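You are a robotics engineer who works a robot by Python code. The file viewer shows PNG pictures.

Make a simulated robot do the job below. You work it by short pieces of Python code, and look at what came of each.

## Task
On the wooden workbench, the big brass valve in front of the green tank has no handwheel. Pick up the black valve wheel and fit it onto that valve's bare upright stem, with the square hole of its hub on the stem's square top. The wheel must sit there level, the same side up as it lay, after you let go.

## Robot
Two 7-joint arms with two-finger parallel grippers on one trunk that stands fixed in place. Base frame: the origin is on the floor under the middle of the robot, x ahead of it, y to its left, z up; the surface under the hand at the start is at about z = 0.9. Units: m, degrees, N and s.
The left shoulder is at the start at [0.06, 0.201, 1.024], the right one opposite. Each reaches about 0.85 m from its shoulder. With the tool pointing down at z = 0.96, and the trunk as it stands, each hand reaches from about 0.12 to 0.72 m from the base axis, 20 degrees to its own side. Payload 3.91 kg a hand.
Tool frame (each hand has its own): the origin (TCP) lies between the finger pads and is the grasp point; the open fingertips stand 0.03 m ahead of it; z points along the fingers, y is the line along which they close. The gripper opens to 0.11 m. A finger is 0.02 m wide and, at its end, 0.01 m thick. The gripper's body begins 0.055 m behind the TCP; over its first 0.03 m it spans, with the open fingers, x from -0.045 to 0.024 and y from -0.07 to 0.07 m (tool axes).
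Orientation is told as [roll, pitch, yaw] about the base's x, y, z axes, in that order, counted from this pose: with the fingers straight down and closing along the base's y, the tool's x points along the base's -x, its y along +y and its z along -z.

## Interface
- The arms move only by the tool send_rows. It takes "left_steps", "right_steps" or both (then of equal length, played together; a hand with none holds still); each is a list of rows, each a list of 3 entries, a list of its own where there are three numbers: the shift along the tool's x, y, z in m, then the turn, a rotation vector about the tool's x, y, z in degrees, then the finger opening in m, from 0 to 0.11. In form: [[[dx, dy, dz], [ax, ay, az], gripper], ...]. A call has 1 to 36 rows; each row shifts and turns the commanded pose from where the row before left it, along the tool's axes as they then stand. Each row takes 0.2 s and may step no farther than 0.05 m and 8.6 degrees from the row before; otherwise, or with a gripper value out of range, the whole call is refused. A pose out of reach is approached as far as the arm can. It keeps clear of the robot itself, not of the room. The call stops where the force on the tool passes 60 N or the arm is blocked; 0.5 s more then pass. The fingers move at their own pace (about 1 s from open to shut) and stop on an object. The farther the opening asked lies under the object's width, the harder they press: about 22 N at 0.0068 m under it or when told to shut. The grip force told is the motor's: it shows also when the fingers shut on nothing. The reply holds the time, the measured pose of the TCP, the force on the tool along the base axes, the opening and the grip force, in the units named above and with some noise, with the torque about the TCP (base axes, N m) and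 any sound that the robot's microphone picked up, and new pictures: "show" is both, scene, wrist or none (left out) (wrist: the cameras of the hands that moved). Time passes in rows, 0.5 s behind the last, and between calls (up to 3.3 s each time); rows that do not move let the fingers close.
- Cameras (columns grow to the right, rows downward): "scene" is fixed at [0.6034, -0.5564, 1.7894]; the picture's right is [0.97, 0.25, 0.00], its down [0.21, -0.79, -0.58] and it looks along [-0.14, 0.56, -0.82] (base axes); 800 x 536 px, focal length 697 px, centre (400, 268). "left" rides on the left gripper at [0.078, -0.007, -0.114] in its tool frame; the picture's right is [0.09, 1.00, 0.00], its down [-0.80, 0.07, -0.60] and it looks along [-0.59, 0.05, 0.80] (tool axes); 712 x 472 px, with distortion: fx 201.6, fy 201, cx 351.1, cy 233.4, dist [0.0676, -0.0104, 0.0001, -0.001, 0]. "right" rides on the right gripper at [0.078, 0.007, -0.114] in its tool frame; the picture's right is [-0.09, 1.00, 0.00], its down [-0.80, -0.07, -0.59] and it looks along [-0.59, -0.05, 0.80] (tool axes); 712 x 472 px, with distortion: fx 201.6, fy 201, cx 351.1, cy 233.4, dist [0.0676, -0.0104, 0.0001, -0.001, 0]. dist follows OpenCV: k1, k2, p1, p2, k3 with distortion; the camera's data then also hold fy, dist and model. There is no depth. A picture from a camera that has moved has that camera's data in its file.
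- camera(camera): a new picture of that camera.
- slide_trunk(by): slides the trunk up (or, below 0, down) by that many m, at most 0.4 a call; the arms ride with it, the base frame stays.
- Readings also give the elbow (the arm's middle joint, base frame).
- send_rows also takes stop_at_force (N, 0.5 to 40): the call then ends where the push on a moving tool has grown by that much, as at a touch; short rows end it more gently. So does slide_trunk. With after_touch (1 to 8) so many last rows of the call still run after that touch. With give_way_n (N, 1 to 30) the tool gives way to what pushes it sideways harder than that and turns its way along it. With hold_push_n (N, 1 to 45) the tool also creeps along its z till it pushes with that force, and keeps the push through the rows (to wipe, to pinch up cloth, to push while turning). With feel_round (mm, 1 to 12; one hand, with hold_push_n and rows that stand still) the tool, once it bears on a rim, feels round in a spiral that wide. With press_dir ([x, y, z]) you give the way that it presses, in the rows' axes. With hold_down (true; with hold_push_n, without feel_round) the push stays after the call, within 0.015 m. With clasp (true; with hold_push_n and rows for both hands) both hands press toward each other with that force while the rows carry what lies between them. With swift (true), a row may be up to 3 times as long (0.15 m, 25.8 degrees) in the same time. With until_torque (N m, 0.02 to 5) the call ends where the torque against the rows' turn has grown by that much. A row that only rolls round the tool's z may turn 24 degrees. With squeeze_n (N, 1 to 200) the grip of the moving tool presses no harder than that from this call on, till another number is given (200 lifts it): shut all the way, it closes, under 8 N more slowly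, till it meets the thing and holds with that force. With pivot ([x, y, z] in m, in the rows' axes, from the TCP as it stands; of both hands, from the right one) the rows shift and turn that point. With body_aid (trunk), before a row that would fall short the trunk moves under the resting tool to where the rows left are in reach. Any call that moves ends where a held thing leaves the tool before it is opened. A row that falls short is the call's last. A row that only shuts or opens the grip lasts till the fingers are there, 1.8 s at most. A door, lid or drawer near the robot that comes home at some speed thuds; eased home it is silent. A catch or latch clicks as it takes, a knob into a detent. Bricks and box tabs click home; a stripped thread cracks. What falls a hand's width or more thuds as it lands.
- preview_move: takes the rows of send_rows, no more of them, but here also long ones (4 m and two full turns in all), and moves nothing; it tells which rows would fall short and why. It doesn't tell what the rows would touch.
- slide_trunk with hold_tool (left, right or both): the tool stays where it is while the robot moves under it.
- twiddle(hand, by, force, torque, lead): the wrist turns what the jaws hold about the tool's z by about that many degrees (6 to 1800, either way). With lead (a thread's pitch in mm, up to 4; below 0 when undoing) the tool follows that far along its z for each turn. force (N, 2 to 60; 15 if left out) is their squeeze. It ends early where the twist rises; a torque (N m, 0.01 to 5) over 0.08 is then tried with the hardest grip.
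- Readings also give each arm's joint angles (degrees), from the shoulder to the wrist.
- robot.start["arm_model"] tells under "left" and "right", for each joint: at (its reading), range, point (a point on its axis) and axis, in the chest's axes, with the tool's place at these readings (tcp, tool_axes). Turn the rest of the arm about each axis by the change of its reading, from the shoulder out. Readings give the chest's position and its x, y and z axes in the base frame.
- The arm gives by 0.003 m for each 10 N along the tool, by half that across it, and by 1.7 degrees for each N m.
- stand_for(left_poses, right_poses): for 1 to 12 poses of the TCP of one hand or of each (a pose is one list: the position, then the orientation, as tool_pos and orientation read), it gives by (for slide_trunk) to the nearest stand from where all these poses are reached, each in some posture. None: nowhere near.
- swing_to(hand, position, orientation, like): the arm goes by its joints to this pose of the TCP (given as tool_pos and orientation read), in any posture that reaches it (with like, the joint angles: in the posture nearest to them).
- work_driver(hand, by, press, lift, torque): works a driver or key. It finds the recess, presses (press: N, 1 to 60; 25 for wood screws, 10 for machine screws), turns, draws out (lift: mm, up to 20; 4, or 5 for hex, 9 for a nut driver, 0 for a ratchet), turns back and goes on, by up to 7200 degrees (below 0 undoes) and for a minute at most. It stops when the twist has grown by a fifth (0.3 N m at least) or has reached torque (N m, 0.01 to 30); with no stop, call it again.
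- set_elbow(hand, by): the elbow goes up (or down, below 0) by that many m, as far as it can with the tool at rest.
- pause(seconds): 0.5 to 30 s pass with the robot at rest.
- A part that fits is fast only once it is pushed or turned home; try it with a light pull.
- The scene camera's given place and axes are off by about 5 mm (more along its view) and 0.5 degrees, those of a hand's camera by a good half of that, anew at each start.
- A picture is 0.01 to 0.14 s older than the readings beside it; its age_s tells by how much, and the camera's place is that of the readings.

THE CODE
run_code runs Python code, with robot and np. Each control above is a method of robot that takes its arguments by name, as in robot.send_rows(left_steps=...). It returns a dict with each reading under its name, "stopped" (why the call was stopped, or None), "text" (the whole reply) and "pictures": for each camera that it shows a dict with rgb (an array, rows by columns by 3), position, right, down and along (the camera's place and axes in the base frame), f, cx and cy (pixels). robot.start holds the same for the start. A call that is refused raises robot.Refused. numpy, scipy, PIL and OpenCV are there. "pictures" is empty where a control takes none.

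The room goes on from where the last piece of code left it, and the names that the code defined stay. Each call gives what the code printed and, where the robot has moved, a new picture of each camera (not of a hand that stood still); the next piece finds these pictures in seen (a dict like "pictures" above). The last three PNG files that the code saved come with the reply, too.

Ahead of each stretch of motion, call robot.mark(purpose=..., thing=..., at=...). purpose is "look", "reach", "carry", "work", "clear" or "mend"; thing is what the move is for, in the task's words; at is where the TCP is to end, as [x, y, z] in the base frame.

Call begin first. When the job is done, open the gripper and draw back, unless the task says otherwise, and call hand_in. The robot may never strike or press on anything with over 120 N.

Request:
begin()

```text
The code runs in /workdir/runs/start0.
time_s: 0.0
left_tool_pos: [0.3677, 0.0849, 1.2588]
left_orientation: [0.0, 0.1, 0.0]
left_contact_force: [0.2, 0.4, 0.3]
left_torque: [0.0, -0.02, 0.01]
left_grip_width: 0.11
left_gripper_force: 0.0
left_joint angles: [-42.9, 16.1, -3.5, 65.0, -15.5, 111.2, 35.3]
left_elbow: [0.1288, 0.2542, 1.3514]
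right_tool_pos: [0.3623, -0.2602, 1.2594]
right_orientation: [0.0, 0.1, 0.0]
right_contact_force: [-0.9, 0.3, 0.1]
right_torque: [-0.04, -0.02, 0.03]
right_grip_width: 0.11
right_gripper_force: 0.1
right_joint angles: [-4.0, 3.2, 14.9, 68.9, -21.6, 113.2, 11.2]
right_elbow: [0.0807, -0.3152, 1.3401]
trunk travel left (down, up): [-0.468, 0.122]
chest position: [0.002, 0.0, 1.0243]
chest axes: [[1.0, 0.0004, -0.0012], [-0.0004, 1.0, 0.0004], [0.0012, -0.0004, 1.0]]
at 0 s; pictures: scene, right, left
```

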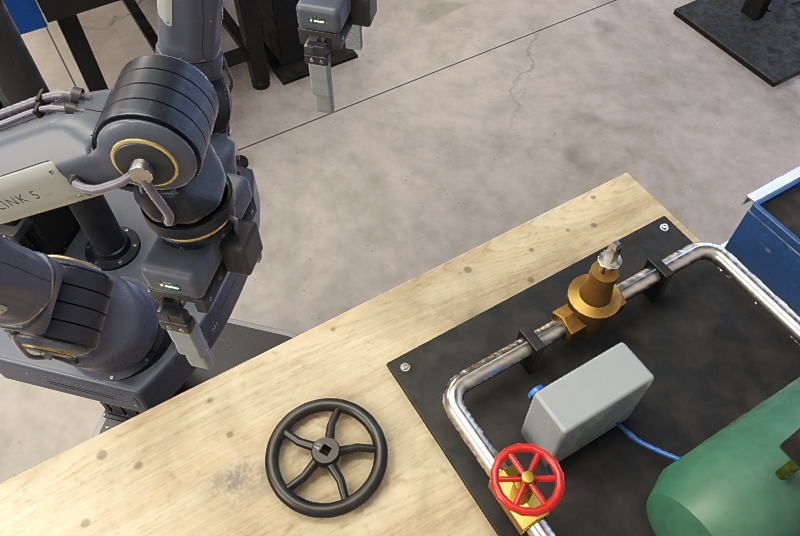

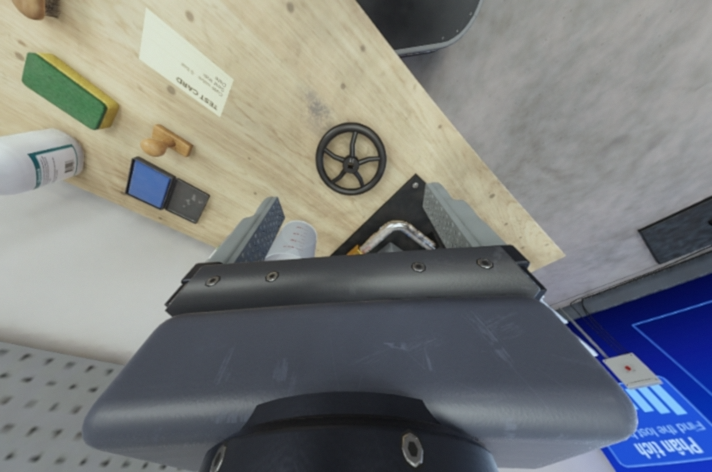

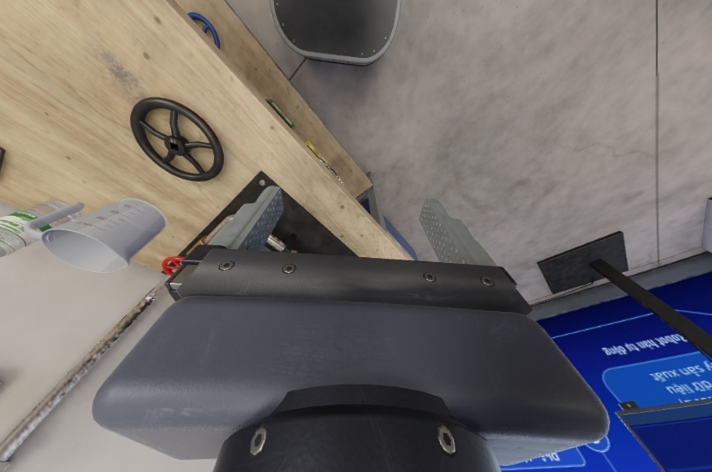

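```python
import cv2, json
from PIL import Image
print(robot.start.keys())
P=robot.start['pictures']
for k,v in P.items():
    print(k,{a:(b if a!='rgb' else b.shape) for a,b in v.items()})
print(robot.start['arm_model'])
def crop(p,x0,y0,x1,y1,s,name):
    im=Image.fromarray(p['rgb'][y0:y1,x0:x1]).resize(((x1-x0)*s,(y1-y0)*s),Image.BICUBIC); im.save(name)
crop(P['scene'],255,390,395,526,7,'a.png')
crop(P['scene'],550,225,660,345,8,'b.png')
crop(P['right'],305,112,397,204,10,'c.png')
```

```text
dict_keys(['stopped', 'text', 'time_s', 'left_tool_pos', 'left_orientation', 'left_contact_force', 'left_torque', 'left_grip_width', 'left_gripper_force', 'left_joint angles', 'left_elbow', 'right_tool_pos', 'right_orientation', 'right_contact_force', 'right_torque', 'right_grip_width', 'right_gripper_force', 'right_joint angles', 'right_elbow', 'trunk travel left (down, up)', 'chest position', 'chest axes', 'pictures', 'arm_model'])
scene {'position': array([ 0.6034, -0.5564,  1.7894]), 'right': array([0.9679, 0.2515, 0.    ]), 'down': array([ 0.2056, -0.7912, -0.576 ]), 'along': array([-0.1449,  0.5575, -0.8174]), 'f': 697.3, 'cx': 400.0, 'cy': 268.0, 'age_s': 0.027, 'rgb': (536, 800, 3)}
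right {'position': array([ 0.2845, -0.254 ,  1.3722]), 'right': array([ 8.690e-02,  9.962e-01, -2.000e-04]), 'down': array([ 0.8014, -0.0697,  0.5941]), 'along': array([ 0.5919, -0.0518, -0.8044]), 'f': 201.6, 'cx': 351.1, 'cy': 233.4, 'fy': 201.0, 'dist': array([ 0.0676, -0.0104,  0.0001, -0.001 ,  0.    ]), 'model': 'radial', 'age_s': 0.041, 'rgb': (472, 712, 3)}
left {'position': array([0.2889, 0.0776, 1.3716]), 'right': array([-8.870e-02,  9.961e-01, -4.000e-04]), 'down': array([0.8017, 0.0716, 0.5933]), 'along': array([ 0.5911,  0.0524, -0.805 ]), 'f': 201.6, 'cx': 351.1, 'cy': 233.4, 'fy': 201.0, 'dist': array([ 0.0676, -0.0104,  0.0001, -0.001 ,  0.    ]), 'model': 'radial', 'age_s': 0.042, 'rgb': (472, 712, 3)}
{'left': {'at': [-42.86, 16.14, -3.52, 64.95, -15.47, 111.21, 35.32], 'range': [[-129.0, 129.0], [-84.0, 118.0], [-147.0, 147.0], [2.0, 152.0], [-164.0, 164.0], [-115.0, 115.0], [-172.0, 172.0]], 'point': [[0.0589, 0.1466, -0.1509], [0.0587, 0.2018, 0.0002], [0.0793, 0.2172, 0.0983], [0.1272, 0.2532, 0.3272], [0.2031, 0.1995, 0.3634], [0.3644, 0.0852, 0.4405], [0.3645, 0.0852, 0.3705]], 'axis': [[-0.0012, 0.3433, 0.9392], [0.6806, 0.6884, -0.2508], [-0.2026, -0.1521, -0.9674], [0.6361, 0.7307, -0.2481], [-0.7603, 0.5386, -0.3631], [0.5779, 0.8161, 0.0005], [-0.0015, 0.0005, 1.0]], 'slides': [False, False, False, False, False, False, False], 'tcp': [0.3647, 0.0851, 0.2355], 'tool_axes': [[-1.0, -0.0004, -0.0015], [-0.0004, 1.0, -0.0004], [0.0015, -0.0005, -1.0]]}, 'right': {'at': [-4.01, 3.2, 14.87, 68.86, -21.56, 113.24, 11.2], 'range': [[-129.0, 129.0], [-84.0, 118.0], [-147.0, 147.0], [2.0, 152.0], [-164.0, 164.0], [-115.0, 115.0], [-172.0, 172.0]], 'point': [[0.0589, -0.1459, -0.1508], [0.0587, -0.201, 0.0004], [0.0643, -0.2353, 0.0956], [0.0772, -0.3153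, 0.3179], [0.1671, -0.2975, 0.3574], [0.3582, -0.2596, 0.4414], [0.3583, -0.2596, 0.3714]], 'axis': [[0.0012, 0.3425, -0.9395], [-0.0704, 0.9372, 0.3416], [0.0545, -0.3383, 0.9395], [-0.3236, 0.8841, 0.3372], [0.9007, 0.1787, 0.3959], [-0.1945, 0.9809, -0.0003], [0.0014, 0.0, -1.0]], 'slides': [False, False, False, False, False, False, False], 'tcp': [0.3585, -0.2596, 0.2364], 'tool_axes': [[-1.0, -0.0002, -0.0014], [-0.0002, 1.0, -0.0001], [0.0014, 0.0, -1.0]]}}
at 0 s; pictures: a.png, b.png, c.png
```

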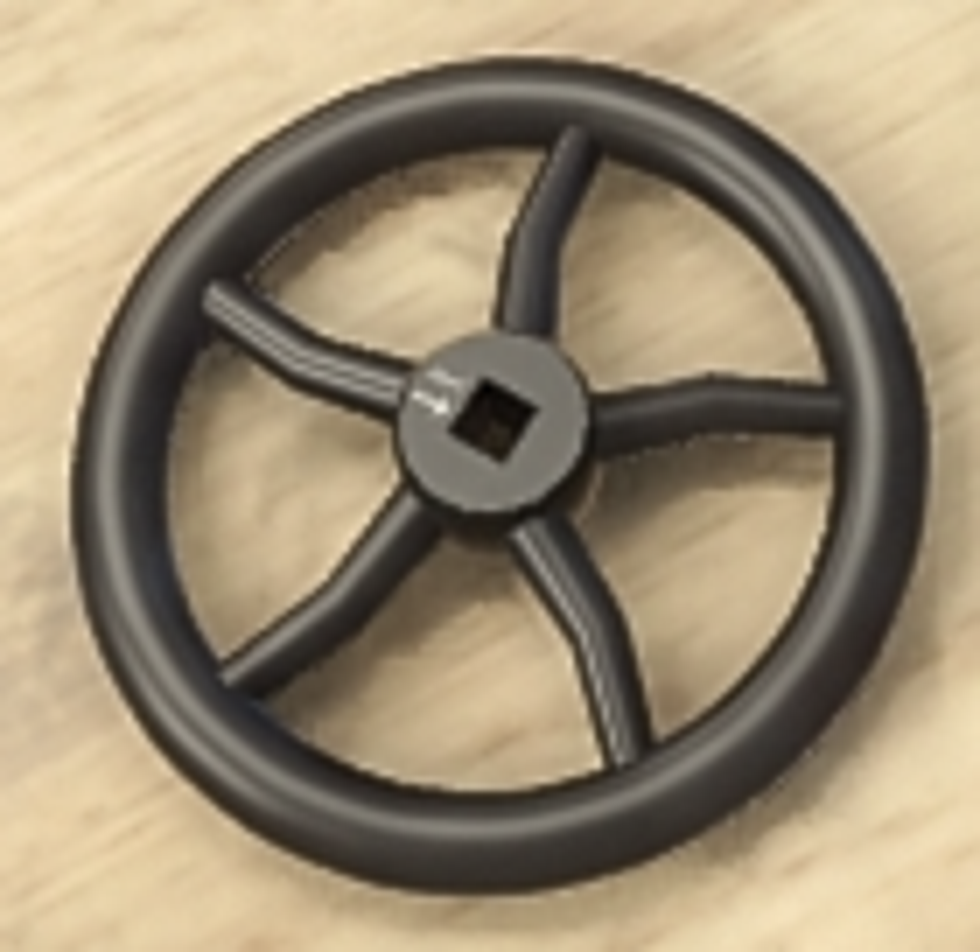

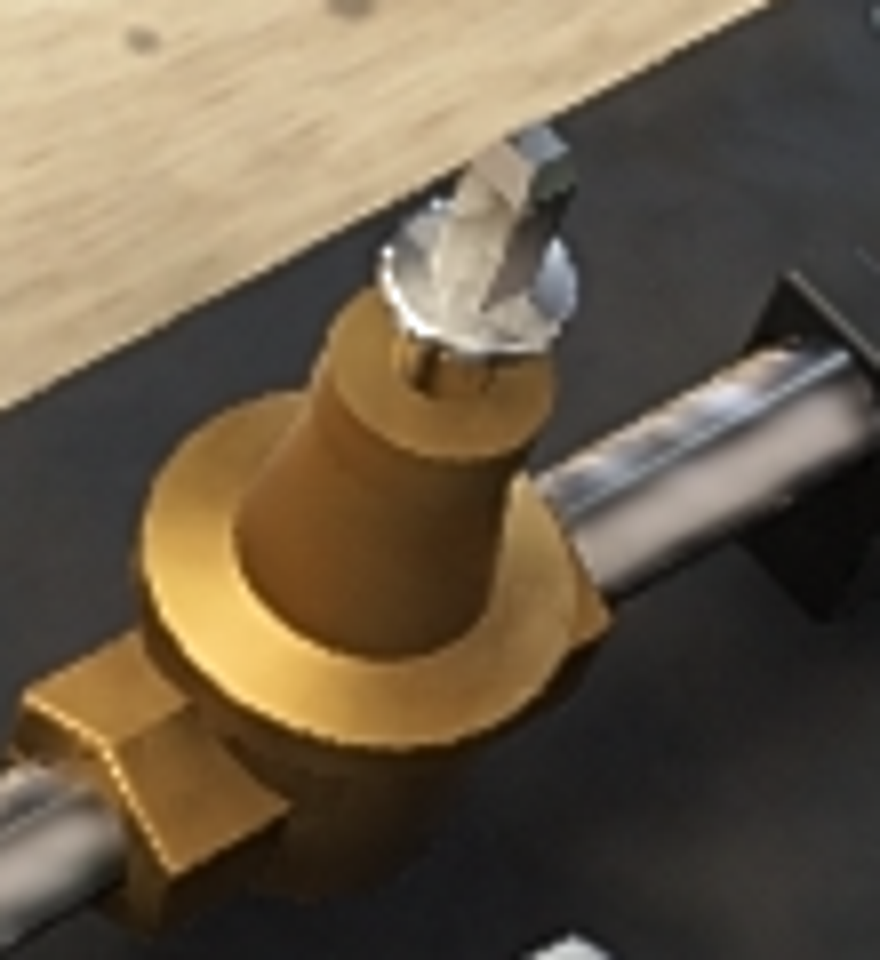

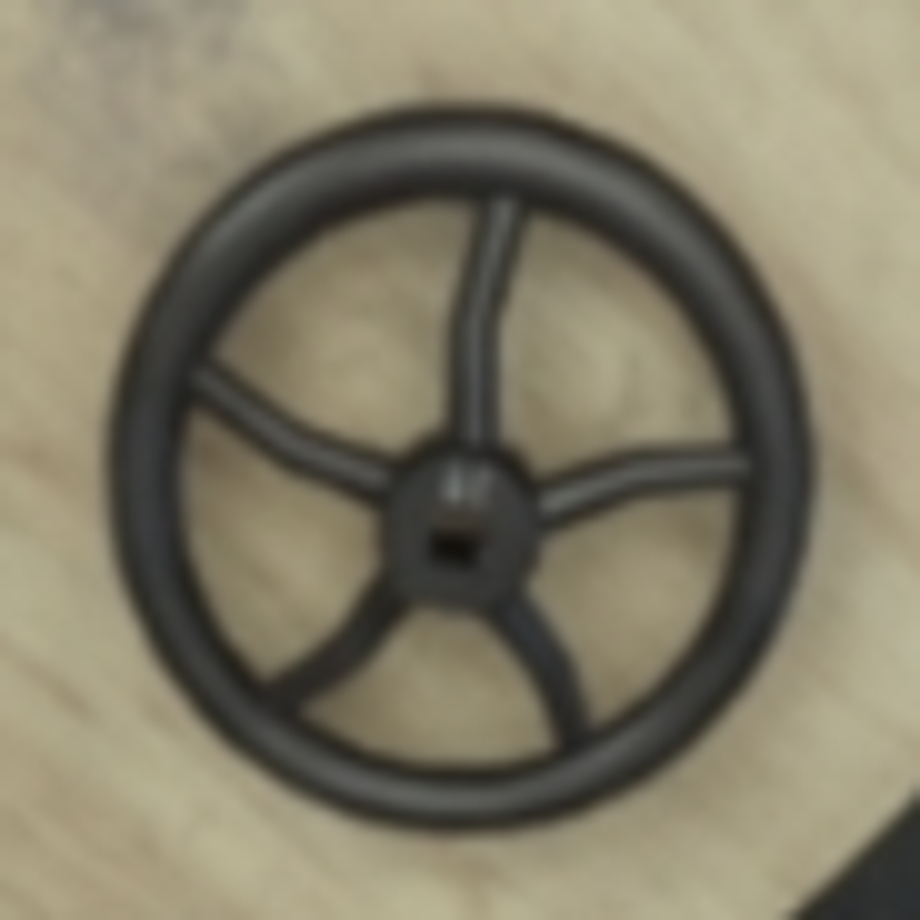

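```python
from scipy.spatial.transform import Rotation as Rot
from scipy.optimize import least_squares
def camR(p):
    M=np.array([p['right'],p['down'],p['along']],float).T
    u,s,vt=np.linalg.svd(M); return u@vt
def camK(p): return np.array([[p['f'],0,p['cx']],[0,p.get('fy',p['f']),p['cy']],[0,0,1.]])
def ray(p,uv):
    uv=np.array(uv,float).reshape(-1,1,2)
    n=cv2.undistortPointsIter(uv,camK(p),np.array(p.get('dist',np.zeros(5)),float),None,None,(3,100,1e-10)).reshape(-1,2)
    d=np.c_[n,np.ones(len(n))]@camR(p).T
    d/=np.linalg.norm(d,axis=1)[:,None]
    return d if len(d)>1 else d[0]
def proj(p,X):
    X=np.array(X,float).reshape(-1,3)
    c=(X-p['position'])@camR(p)
    uv,_=cv2.projectPoints(c,np.zeros(3),np.zeros(3),camK(p),np.array(p.get('dist',np.zeros(5)),float))
    uv=uv.reshape(-1,2)
    return uv if len(uv)>1 else uv[0]
def onz(p,uv,z):
    d=np.atleast_2d(ray(p,uv)); t=(z-p['position'][2])/d[:,2]
    X=p['position']+d*t[:,None]
    return X if len(X)>1 else X[0]
def tri(obs):
    A=np.zeros((3,3));b=np.zeros(3)
    for p,uv in obs:
        d=ray(p,uv);M=np.eye(3)-np.outer(d,d);A+=M;b+=M@p['position']
    X=np.linalg.solve(A,b)
    return X,[np.round(proj(p,X)-uv,2) for p,uv in obs]
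def avg(cam,n=8):
    ims=[]
    for i in range(n):
        r=robot.camera(camera=cam); p=r['pictures'][cam]; ims.append(p['rgb'].astype(float))
    q=dict(p); q['rgb']=np.clip(np.mean(ims,0).round(),0,255).astype(np.uint8); q['fl']=np.mean(ims,0); q['r']={k:v for k,v in r.items() if k!='pictures'}
    return q
S0=avg('scene');R0=avg('right',4);L0=avg('left',4)
print(S0['r']['text'])
crop(L0,120,85,290,200,7,'a.png')
crop(S0,590,232,634,280,22,'b.png')
crop(S0,305,430,347,472,22,'c.png')
```

```text
taken
at 0 s; pictures: a.png, b.png, c.png
```

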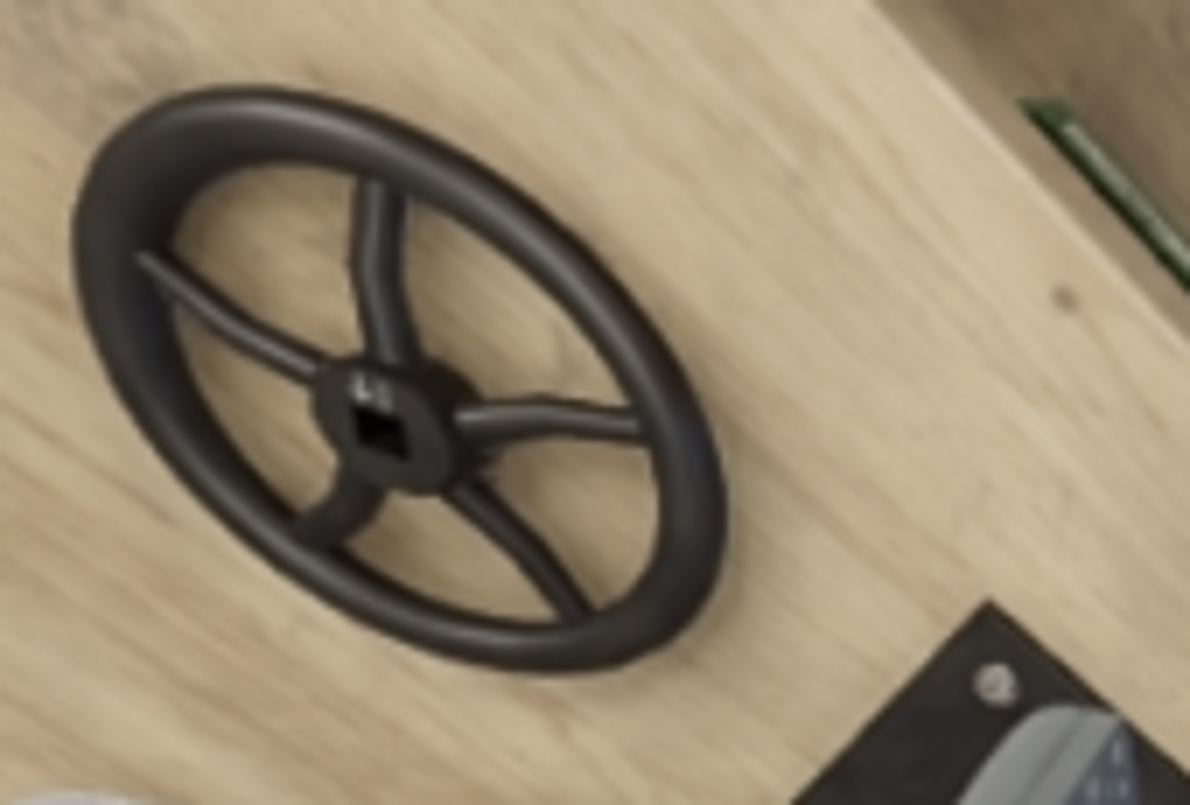

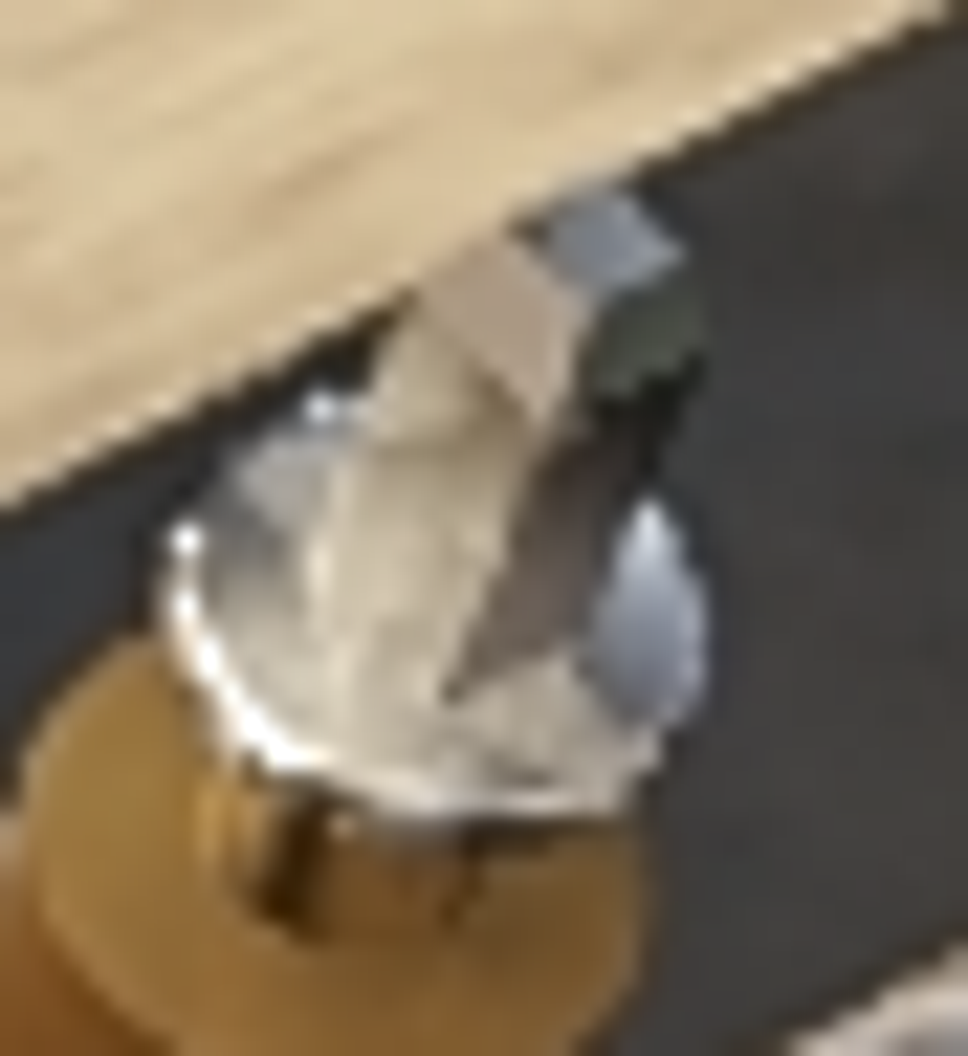

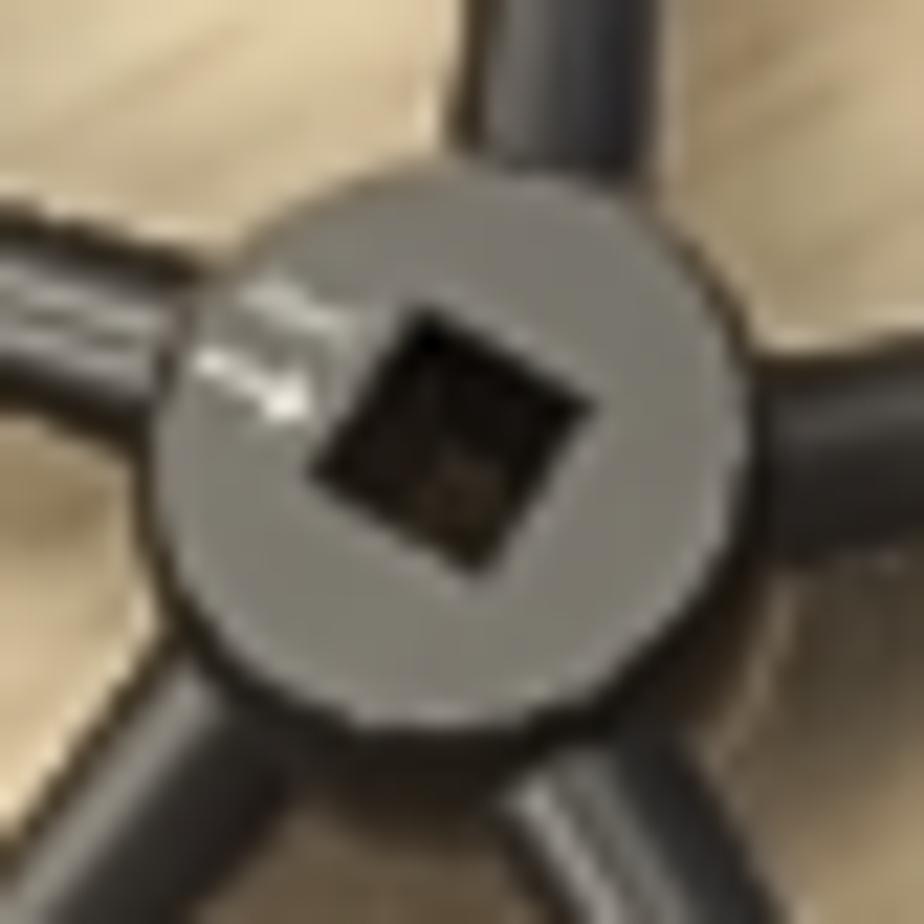

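```python
def c2p(X,Y,x0,y0,s): return np.array([x0+X/s-0.5,y0+Y/s-0.5])
hs=c2p(452,441,305,430,22); hr=c2p(458,535,305,112,10); hl=c2p(380,432,120,85,7)
print('hub',tri([(S0,hs),(R0,hr),(L0,hl)]), tri([(R0,hr),(L0,hl)]),tri([(S0,hs),(L0,hl)]))
print('screw',tri([(S0,(405,367)),(R0,(415.5,185)),(L0,c2p(996,683,120,85,7))]))
print('corner',tri([(S0,(387,363)),(R0,(415.5,173.5)),(L0,c2p(990,598,120,85,7))]))
hub,_=tri([(S0,hs),(R0,hr),(L0,hl)])
cs=[c2p(*q,305,430,22) for q in [(422,303),(598,404),(482,582),(305,475)]]
X=onz(S0,cs,hub[2]);print(X)
for i in range(4):
    d=X[(i+1)%4]-X[i];print(np.linalg.norm(d),np.degrees(np.arctan2(d[1],d[0])))
X=onz(S0,[c2p(150,450,305,430,22),c2p(755,440,305,430,22)],hub[2]);print('hubdia',np.linalg.norm(X[0]-X[1]))
X=onz(S0,[c2p(70,490,255,390,7),c2p(932,470,255,390,7),c2p(168,490,255,390,7),c2p(838,470,255,390,7)],hub[2]);print('dia',np.linalg.norm(X[0]-X[1]),np.linalg.norm(X[2]-X[3]))
for z in [0.95,1.0,1.03,1.06,1.1]:
    print(z,onz(S0,c2p(565,300,590,232,22),z), proj(L0,onz(S0,c2p(565,300,590,232,22),z)),proj(R0,onz(S0,c2p(565,300,590,232,22),z)))
Image.fromarray(S0['rgb']).resize((1600,1072),Image.BICUBIC).save('a.png')
crop(L0,0,130,450,330,3,'b.png')
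crop(R0,180,100,600,300,3,'c.png')
```

```text
hub (array([ 0.42919498, -0.26712588,  0.92486705]), [array([0.13, 0.59]), array([0.59, 0.83]), array([-0.71, -1.18])]) (array([ 0.43018026, -0.2683684 ,  0.92219564]), [array([0.07, 0.93]), array([-0.22, -1.05])]) (array([ 0.43001403, -0.26636763,  0.92602458]), [array([ 0.85, -0.14]), array([-0.5 , -0.55])])
screw (array([ 0.49655242, -0.11672626,  0.90632471]), [array([ 0.09, -0.46]), array([-0.34,  0.5 ]), array([ 0.08, -0.51])])
corner (array([ 0.46975596, -0.11620957,  0.90096219]), [array([-0.11,  0.7 ]), array([0.56, 0.32]), array([-0.18, -0.35])])
[[ 0.42448371 -0.25891455  0.92486705]
 [ 0.43633496 -0.2621618   0.92486705]
 [ 0.43309833 -0.27403304  0.92486705]
 [ 0.42114573 -0.27052671  0.92486705]]
0.012288076805196804 -15.322990500465156
0.012304552461746509 -105.25073940488856
0.012456275025257648 163.65078263223492
0.012082389450126636 73.96243397537742
hubdia 0.035206465075896226
dia 0.1564963051568909 0.12161145774612647
0.95 [0.75797431 0.13845896 0.95      ] [357.34099018 275.77808483] [501.05552892 268.45051479]
1.0 [0.74876689 0.09706875 1.        ] [343.55232765 286.22896514] [497.0373229  280.59700448]
1.03 [0.74324243 0.07223462 1.03      ] [334.07385675 293.43721577] [494.34326266 288.85348265]
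1.06 [0.73771797 0.04740049 1.06      ] [323.48309091 301.51351476] [491.39934561 297.98260459]
1.1 [0.73035203 0.01428831 1.1       ] [307.2312129  313.94898413] [487.01749366 311.78268186]
at 0 s; pictures: a.png, b.png, c.png
```

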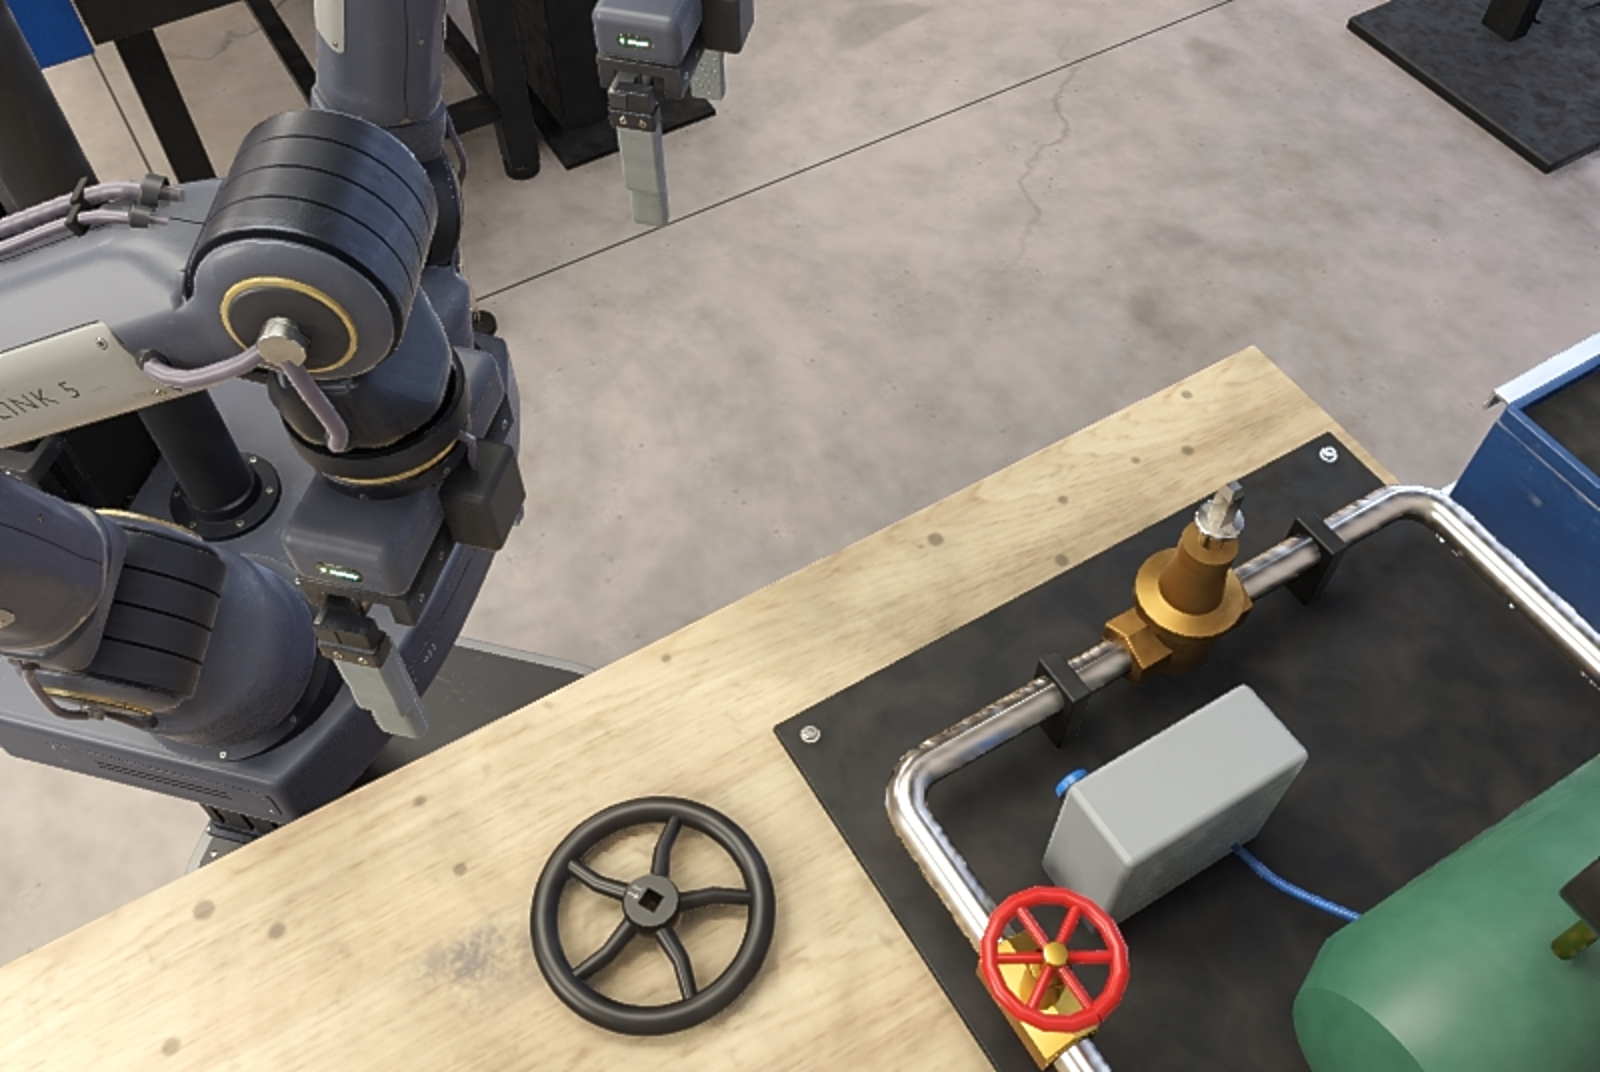

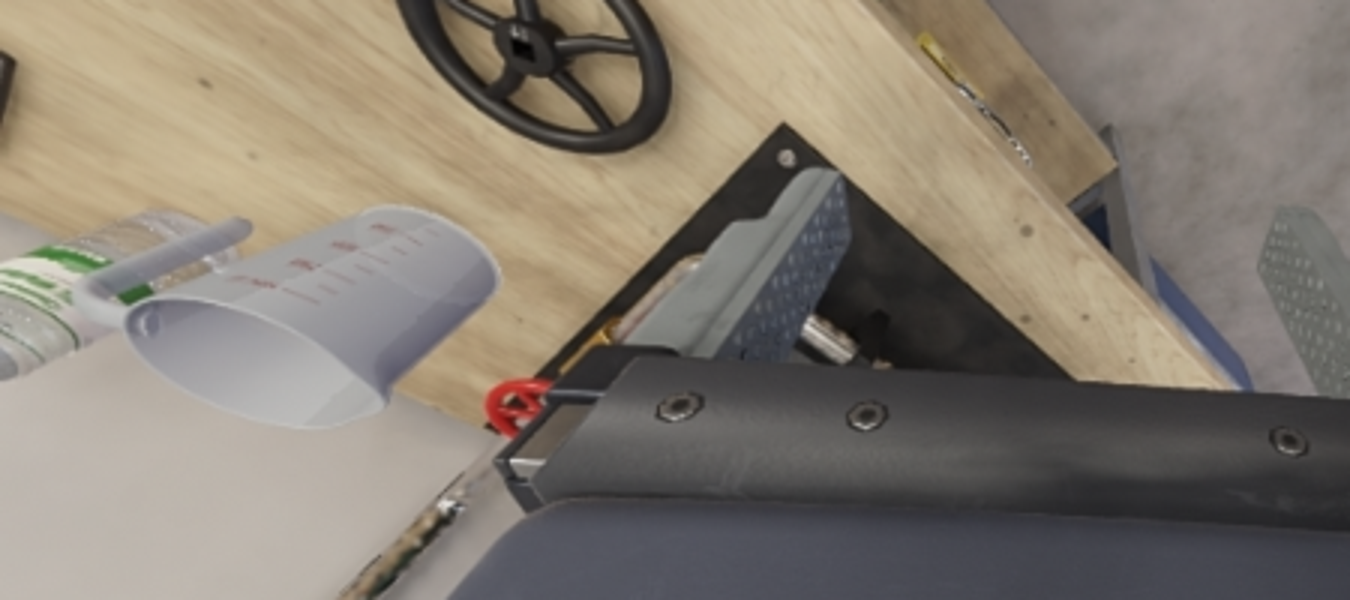

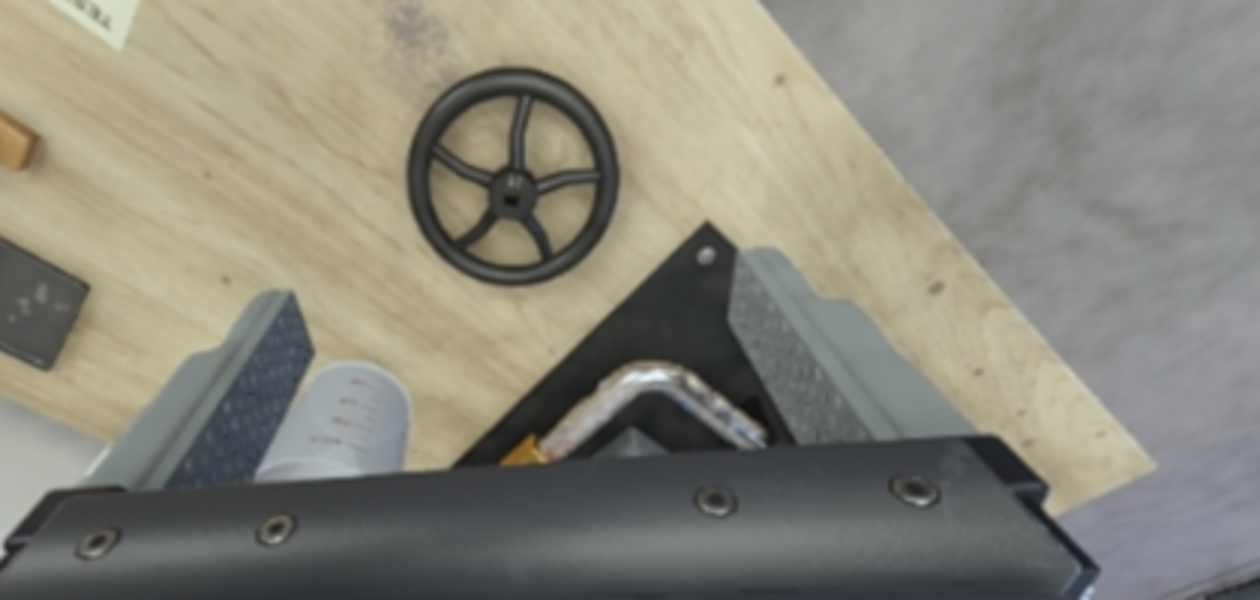

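```python
def cropg(p,x0,y0,x1,y1,s,name,g=0.5,pts=None):
    a=p.get('fl',p['rgb'].astype(float))[y0:y1,x0:x1]
    a=cv2.resize(a,None,fx=s,fy=s,interpolation=cv2.INTER_CUBIC)
    a=(np.clip(a/255,0,1)**g*255).astype(np.uint8).copy()
    if pts is not None:
        for u,v in np.array(pts).reshape(-1,2):
            cv2.circle(a,(int(round((u+0.5-x0)*s)),int(round((v+0.5-y0)*s))),1,(255,0,0),-1)
    Image.fromarray(a).save(name)
cropg(S0,500,305,580,385,12,'a.png')
cropg(S0,620,240,700,320,12,'b.png')
cropg(L0,145,120,205,170,18,'c.png')
```

```text
at 0 s; pictures: a.png, b.png, c.png
```

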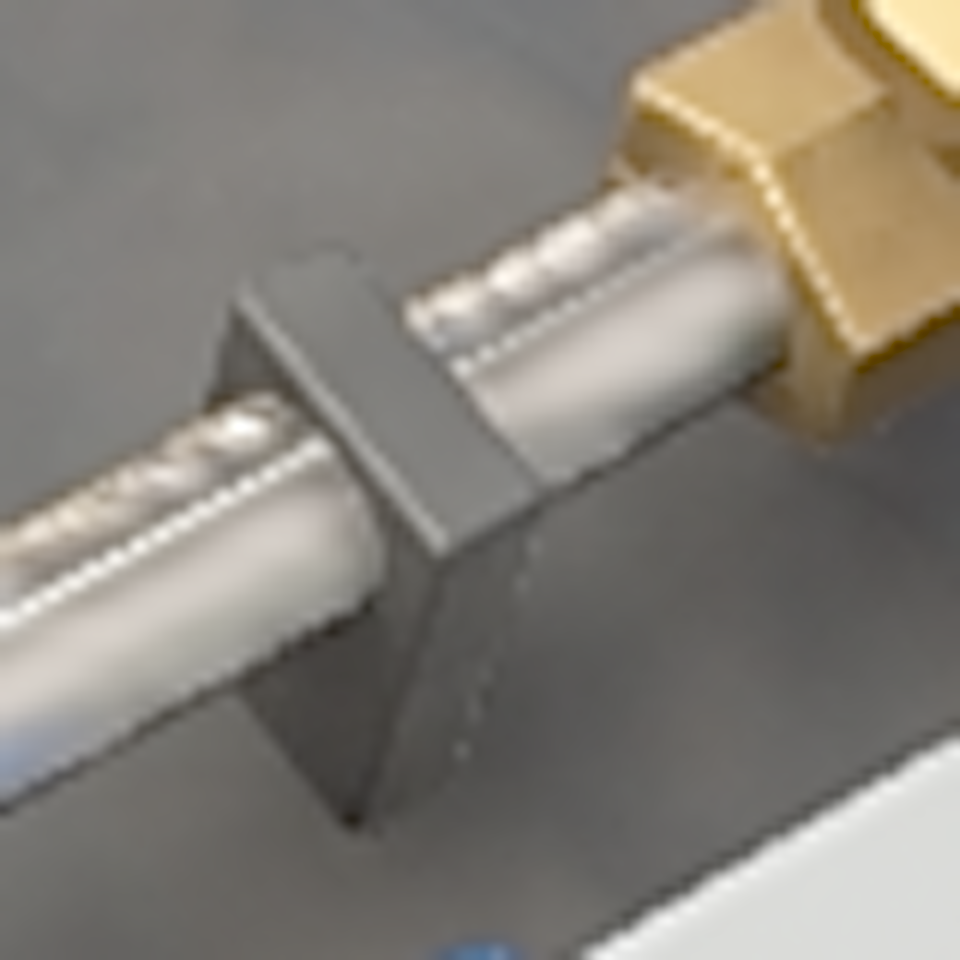

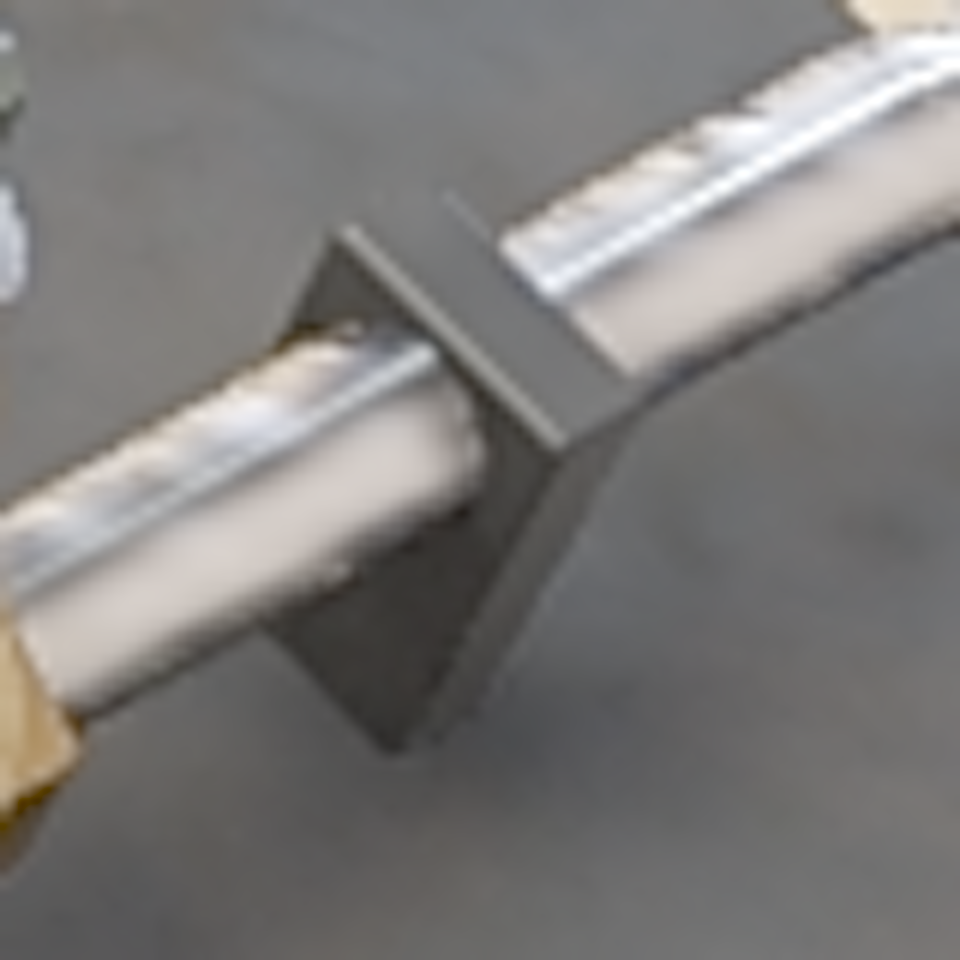

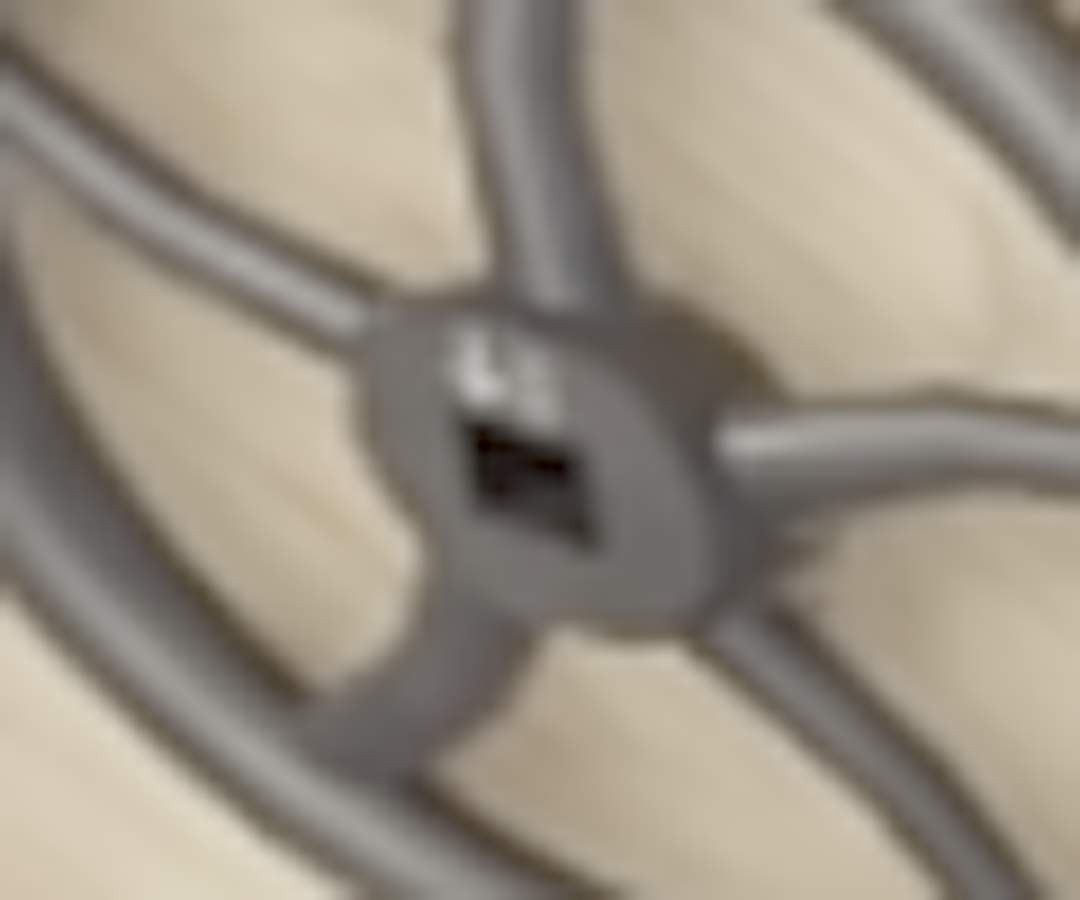

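```python
from scipy.ndimage import map_coordinates, gaussian_filter
def vert_h(p,uv,xy):
    r=least_squares(lambda z:proj(p,[xy[0],xy[1],z[0]])-uv,[1.0]); return r.x[0],r.fun
zp=0.904
cen=[]
for (x0,y0),foot,tops in [((500,305),(355,832),[(442,558),(545,495),(345,243),(238,295)]),((620,240),(400,762),[(558,452),(650,400),(445,190),(338,232)])]:
    F=onz(S0,c2p(*foot,x0,y0,12),zp); h,e=vert_h(S0,c2p(*tops[0],x0,y0,12),F)
    T=onz(S0,[c2p(*t,x0,y0,12) for t in tops],h); print(F,h,e,T.mean(0),np.linalg.norm(T[0]-T[3])); cen.append(T.mean(0))
cen=np.array(cen);d=cen[1]-cen[0];print(np.degrees(np.arctan2(d[1],d[0])),cen.mean(0))
def online(uv):
    r=least_squares(lambda q:proj(S0,[*(cen[0]+q[0]*d)[:2],q[1]])-uv,[.5,1.0]);return np.r_[(cen[0]+r.x[0]*d)[:2],r.x[1]]
print('collar',online(c2p(438,600,590,232,22)),'top',online(c2p(572,260,590,232,22)),'flange',online(c2p(362,568,550,225,8)))
def gray(p): 
    return p.get('fl',p['rgb'].astype(float)).mean(2)
def torus_sil(p,C,n,Rm,rt,angs,side):
    n=np.array(n)/np.linalg.norm(n); e1=np.cross([0,1,0],n);e1/=np.linalg.norm(e1);e2=np.cross(n,e1)
    rad=np.outer(np.cos(angs),e1)+np.outer(np.sin(angs),e2); c=C+Rm*rad; v=c-p['position']
    a=(v*rad).sum(1); b=v@n; ph=np.arctan2(b,a); dd=np.arccos(-rt/np.hypot(a,b))
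    th=ph+side*dd
    return c+rt*(np.cos(th)[:,None]*rad+np.sin(th)[:,None]*n)
def torus_edges(p,C,n,Rm,rt,w=3,thr=12,angs=None):
    G=gray(p); out=[]
    if angs is None: angs=np.radians(np.arange(0,360,3))
    for side in (1,-1):
        u=proj(p,torus_sil(p,C,n,Rm,rt,angs,side)); u2=proj(p,torus_sil(p,C,n,Rm,rt,angs+1e-3,side)); u3=proj(p,torus_sil(p,C,n,Rm,rt*1.1,angs,side))
        t=u2-u;t/=np.linalg.norm(t,axis=1)[:,None];nn=np.c_[t[:,1],-t[:,0]];nn*=np.sign(((u3-u)*nn).sum(1))[:,None]
        s=np.arange(-w,w+.01,.1)
        for a,q,m in zip(angs,u,nn):
            pts=q+np.outer(s,m); pr=map_coordinates(G,[pts[:,1],pts[:,0]],order=1,mode='nearest'); g=gaussian_filter(pr,5,order=1,mode='nearest')*10
            i=g.argmax()
            if g[i]>thr and 0<i<len(s)-1: out.append((a,side,*pts[i],*m))
    return np.array(out)
def torus_res(p,E,C,n,Rm,rt):
    u=proj(p,torus_sil(p,C,n,Rm,rt,E[:,0],E[:,1])); return ((u-E[:,2:4])*E[:,4:6]).sum(1)
q=np.array([.429,-.267,.912,.07,.009])
for it in range(4):
    Es=[torus_edges(p,q[:3],[0,0,1],q[3],q[4],w=4 if it<2 else 2.5) for p in (S0,R0,L0)]
    r=least_squares(lambda q:np.concatenate([torus_res(p,E,q[:3],[0,0,1],q[3],q[4]) for p,E in zip((S0,R0,L0),Es)]),q,loss='soft_l1',x_scale=.001);q=r.x;print(q,r.fun.std(),[len(E) for E in Es])
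qw=q.copy()
for p,E,h in zip((S0,R0,L0),Es,(hs,hr,c2p(532,484,145,120,18))):
    r=least_squares(lambda x:torus_res(p,E,np.r_[x[:2],qw[2]],[0,0,1],x[2],x[3]),qw[[0,1,3,4]],loss='soft_l1',x_scale=.001);print(r.x,r.fun.std(),vert_h(p,h,r.x[:2]))
```

```text
[ 0.66748268 -0.08283888  0.904     ] 0.9706024266912284 [0.35487065 0.11881146] [ 0.6586383  -0.06387336  0.97060243] 0.03859965900589128
[0.82975505 0.08066923 0.904     ] 0.9713429628476691 [0.87622296 0.48543277] [0.82066929 0.09936267 0.97134296] 0.03762808938231304
45.21226600414238 [0.7396538  0.01774466 0.97097269]
collar [0.72855796 0.0065663  1.08092165] top [0.7280236  0.00602797 1.11348315] flange [0.72968042 0.00769711 0.99492709]
[ 0.42890493 -0.26671668  0.90658843  0.07070404  0.00871779] 0.8351319254828041 [231, 230, 229]
[ 0.42889698 -0.26667624  0.90651625  0.07072458  0.0087291 ] 0.7519214819415664 [229, 230, 231]
[ 0.42891656 -0.26669031  0.90646372  0.07072449  0.00873321] 0.6615253651138385 [227, 228, 228]
[ 0.42891841 -0.26668166  0.90647458  0.07072172  0.00873633] 0.6604387945100121 [227, 228, 228]
[ 0.42855007 -0.26655582  0.07086036  0.00875252] 0.18589906965269454 (np.float64(0.9248602375945114), array([-0.20588729,  0.04996318]))
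[ 0.42751478 -0.26788153  0.07080796  0.00863619] 0.13988283271914806 (np.float64(0.9243145754498028), array([0.1829835 , 0.00130369]))
[ 0.43102291 -0.26644128  0.07049217  0.00873081] 0.23141931496413953 (np.float64(0.9247262849337169), array([-0.11881757, -0.34825166]))
at 0 s; pictures: none, as the robot has not moved
```

```python
def rect(p,C,z,half,res,name=None,g=0.6,yaw=0):
    n=int(round(2*half/res)); s=(np.arange(n)+.5)*res-half
    A,B=np.meshgrid(s,-s); c,sn=np.cos(np.radians(yaw)),np.sin(np.radians(yaw))
    X=np.c_[C[0]+(c*A-sn*B).ravel(),C[1]+(sn*A+c*B).ravel(),np.full(n*n,z)]
    cc=(X-p['position'])@camR(p); x=cc[:,0]/cc[:,2];y=cc[:,1]/cc[:,2]; k=np.array(p.get('dist',np.zeros(5))); r2=x*x+y*y; f=1+k[0]*r2+k[1]*r2*r2
    u=(x*f+2*k[2]*x*y+k[3]*(r2+2*x*x))*p['f']+p['cx']; v=(y*f+k[2]*(r2+2*y*y)+2*k[3]*x*y)*p.get('fy',p['f'])+p['cy']
    a=cv2.remap(p.get('fl',p['rgb']).astype(np.float32),u.reshape(n,n).astype(np.float32),v.reshape(n,n).astype(np.float32),cv2.INTER_CUBIC)
    a=(np.clip(a/255,0,1)**g*255).astype(np.uint8).copy()
    if name: Image.fromarray(a).save(name)
    return a
rect(S0,[0.42855,-0.26656],0.913,0.1,0.0002,'a.png')
def toolR(o): return Rot.from_euler('xyz',o,degrees=True).as_matrix()@np.diag([-1.,1,-1])
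st=robot.start; T0=np.array(st['right_tool_pos']);Rt0=toolR(st['right_orientation'])
pts=[T0+Rt0@np.array([x,y,z]) for x in(-.01,.01) for y in (-.055,.055) for z in np.arange(-.02,.0301,.002)]
cropg(R0,200,165,520,275,5,'b.png',0.8,proj(R0,pts))
for z,cs in [(1.113,[(603,182),(688,255),(603,305),(525,235)]),(1.105,[(418,303),(540,418),(703,343)]),(1.081,[(325,590),(447,700),(590,640)])]:
    X=onz(S0,[c2p(*c,590,232,22) for c in cs],z)
    for i in range(len(cs)-1):
        d=X[i+1]-X[i];print(z,round(np.linalg.norm(d),4),round(np.degrees(np.arctan2(d[1],d[0]))%90,1))
rect(S0,[0.728,0.006],1.106,0.03,0.00006,'c.png',1.0)
print(Rt0.T@(R0['position']-T0),Rt0.T@camR(R0))
```

```text
1.113 0.0063 51.3
1.113 0.0064 47.6
1.113 0.006 50.0
1.105 0.0097 48.6
1.105 0.0113 42.1
1.081 0.0095 50.7
1.081 0.0098 39.9
[ 0.07799675  0.0062     -0.11266404] [[-8.68684265e-02 -8.00316816e-01 -5.93251103e-01]
 [ 9.96219790e-01 -6.97400860e-02 -5.17923725e-02]
 [ 7.69237398e-05 -5.95507611e-01  8.03349662e-01]]
at 0 s; pictures: a.png, b.png, c.png
```

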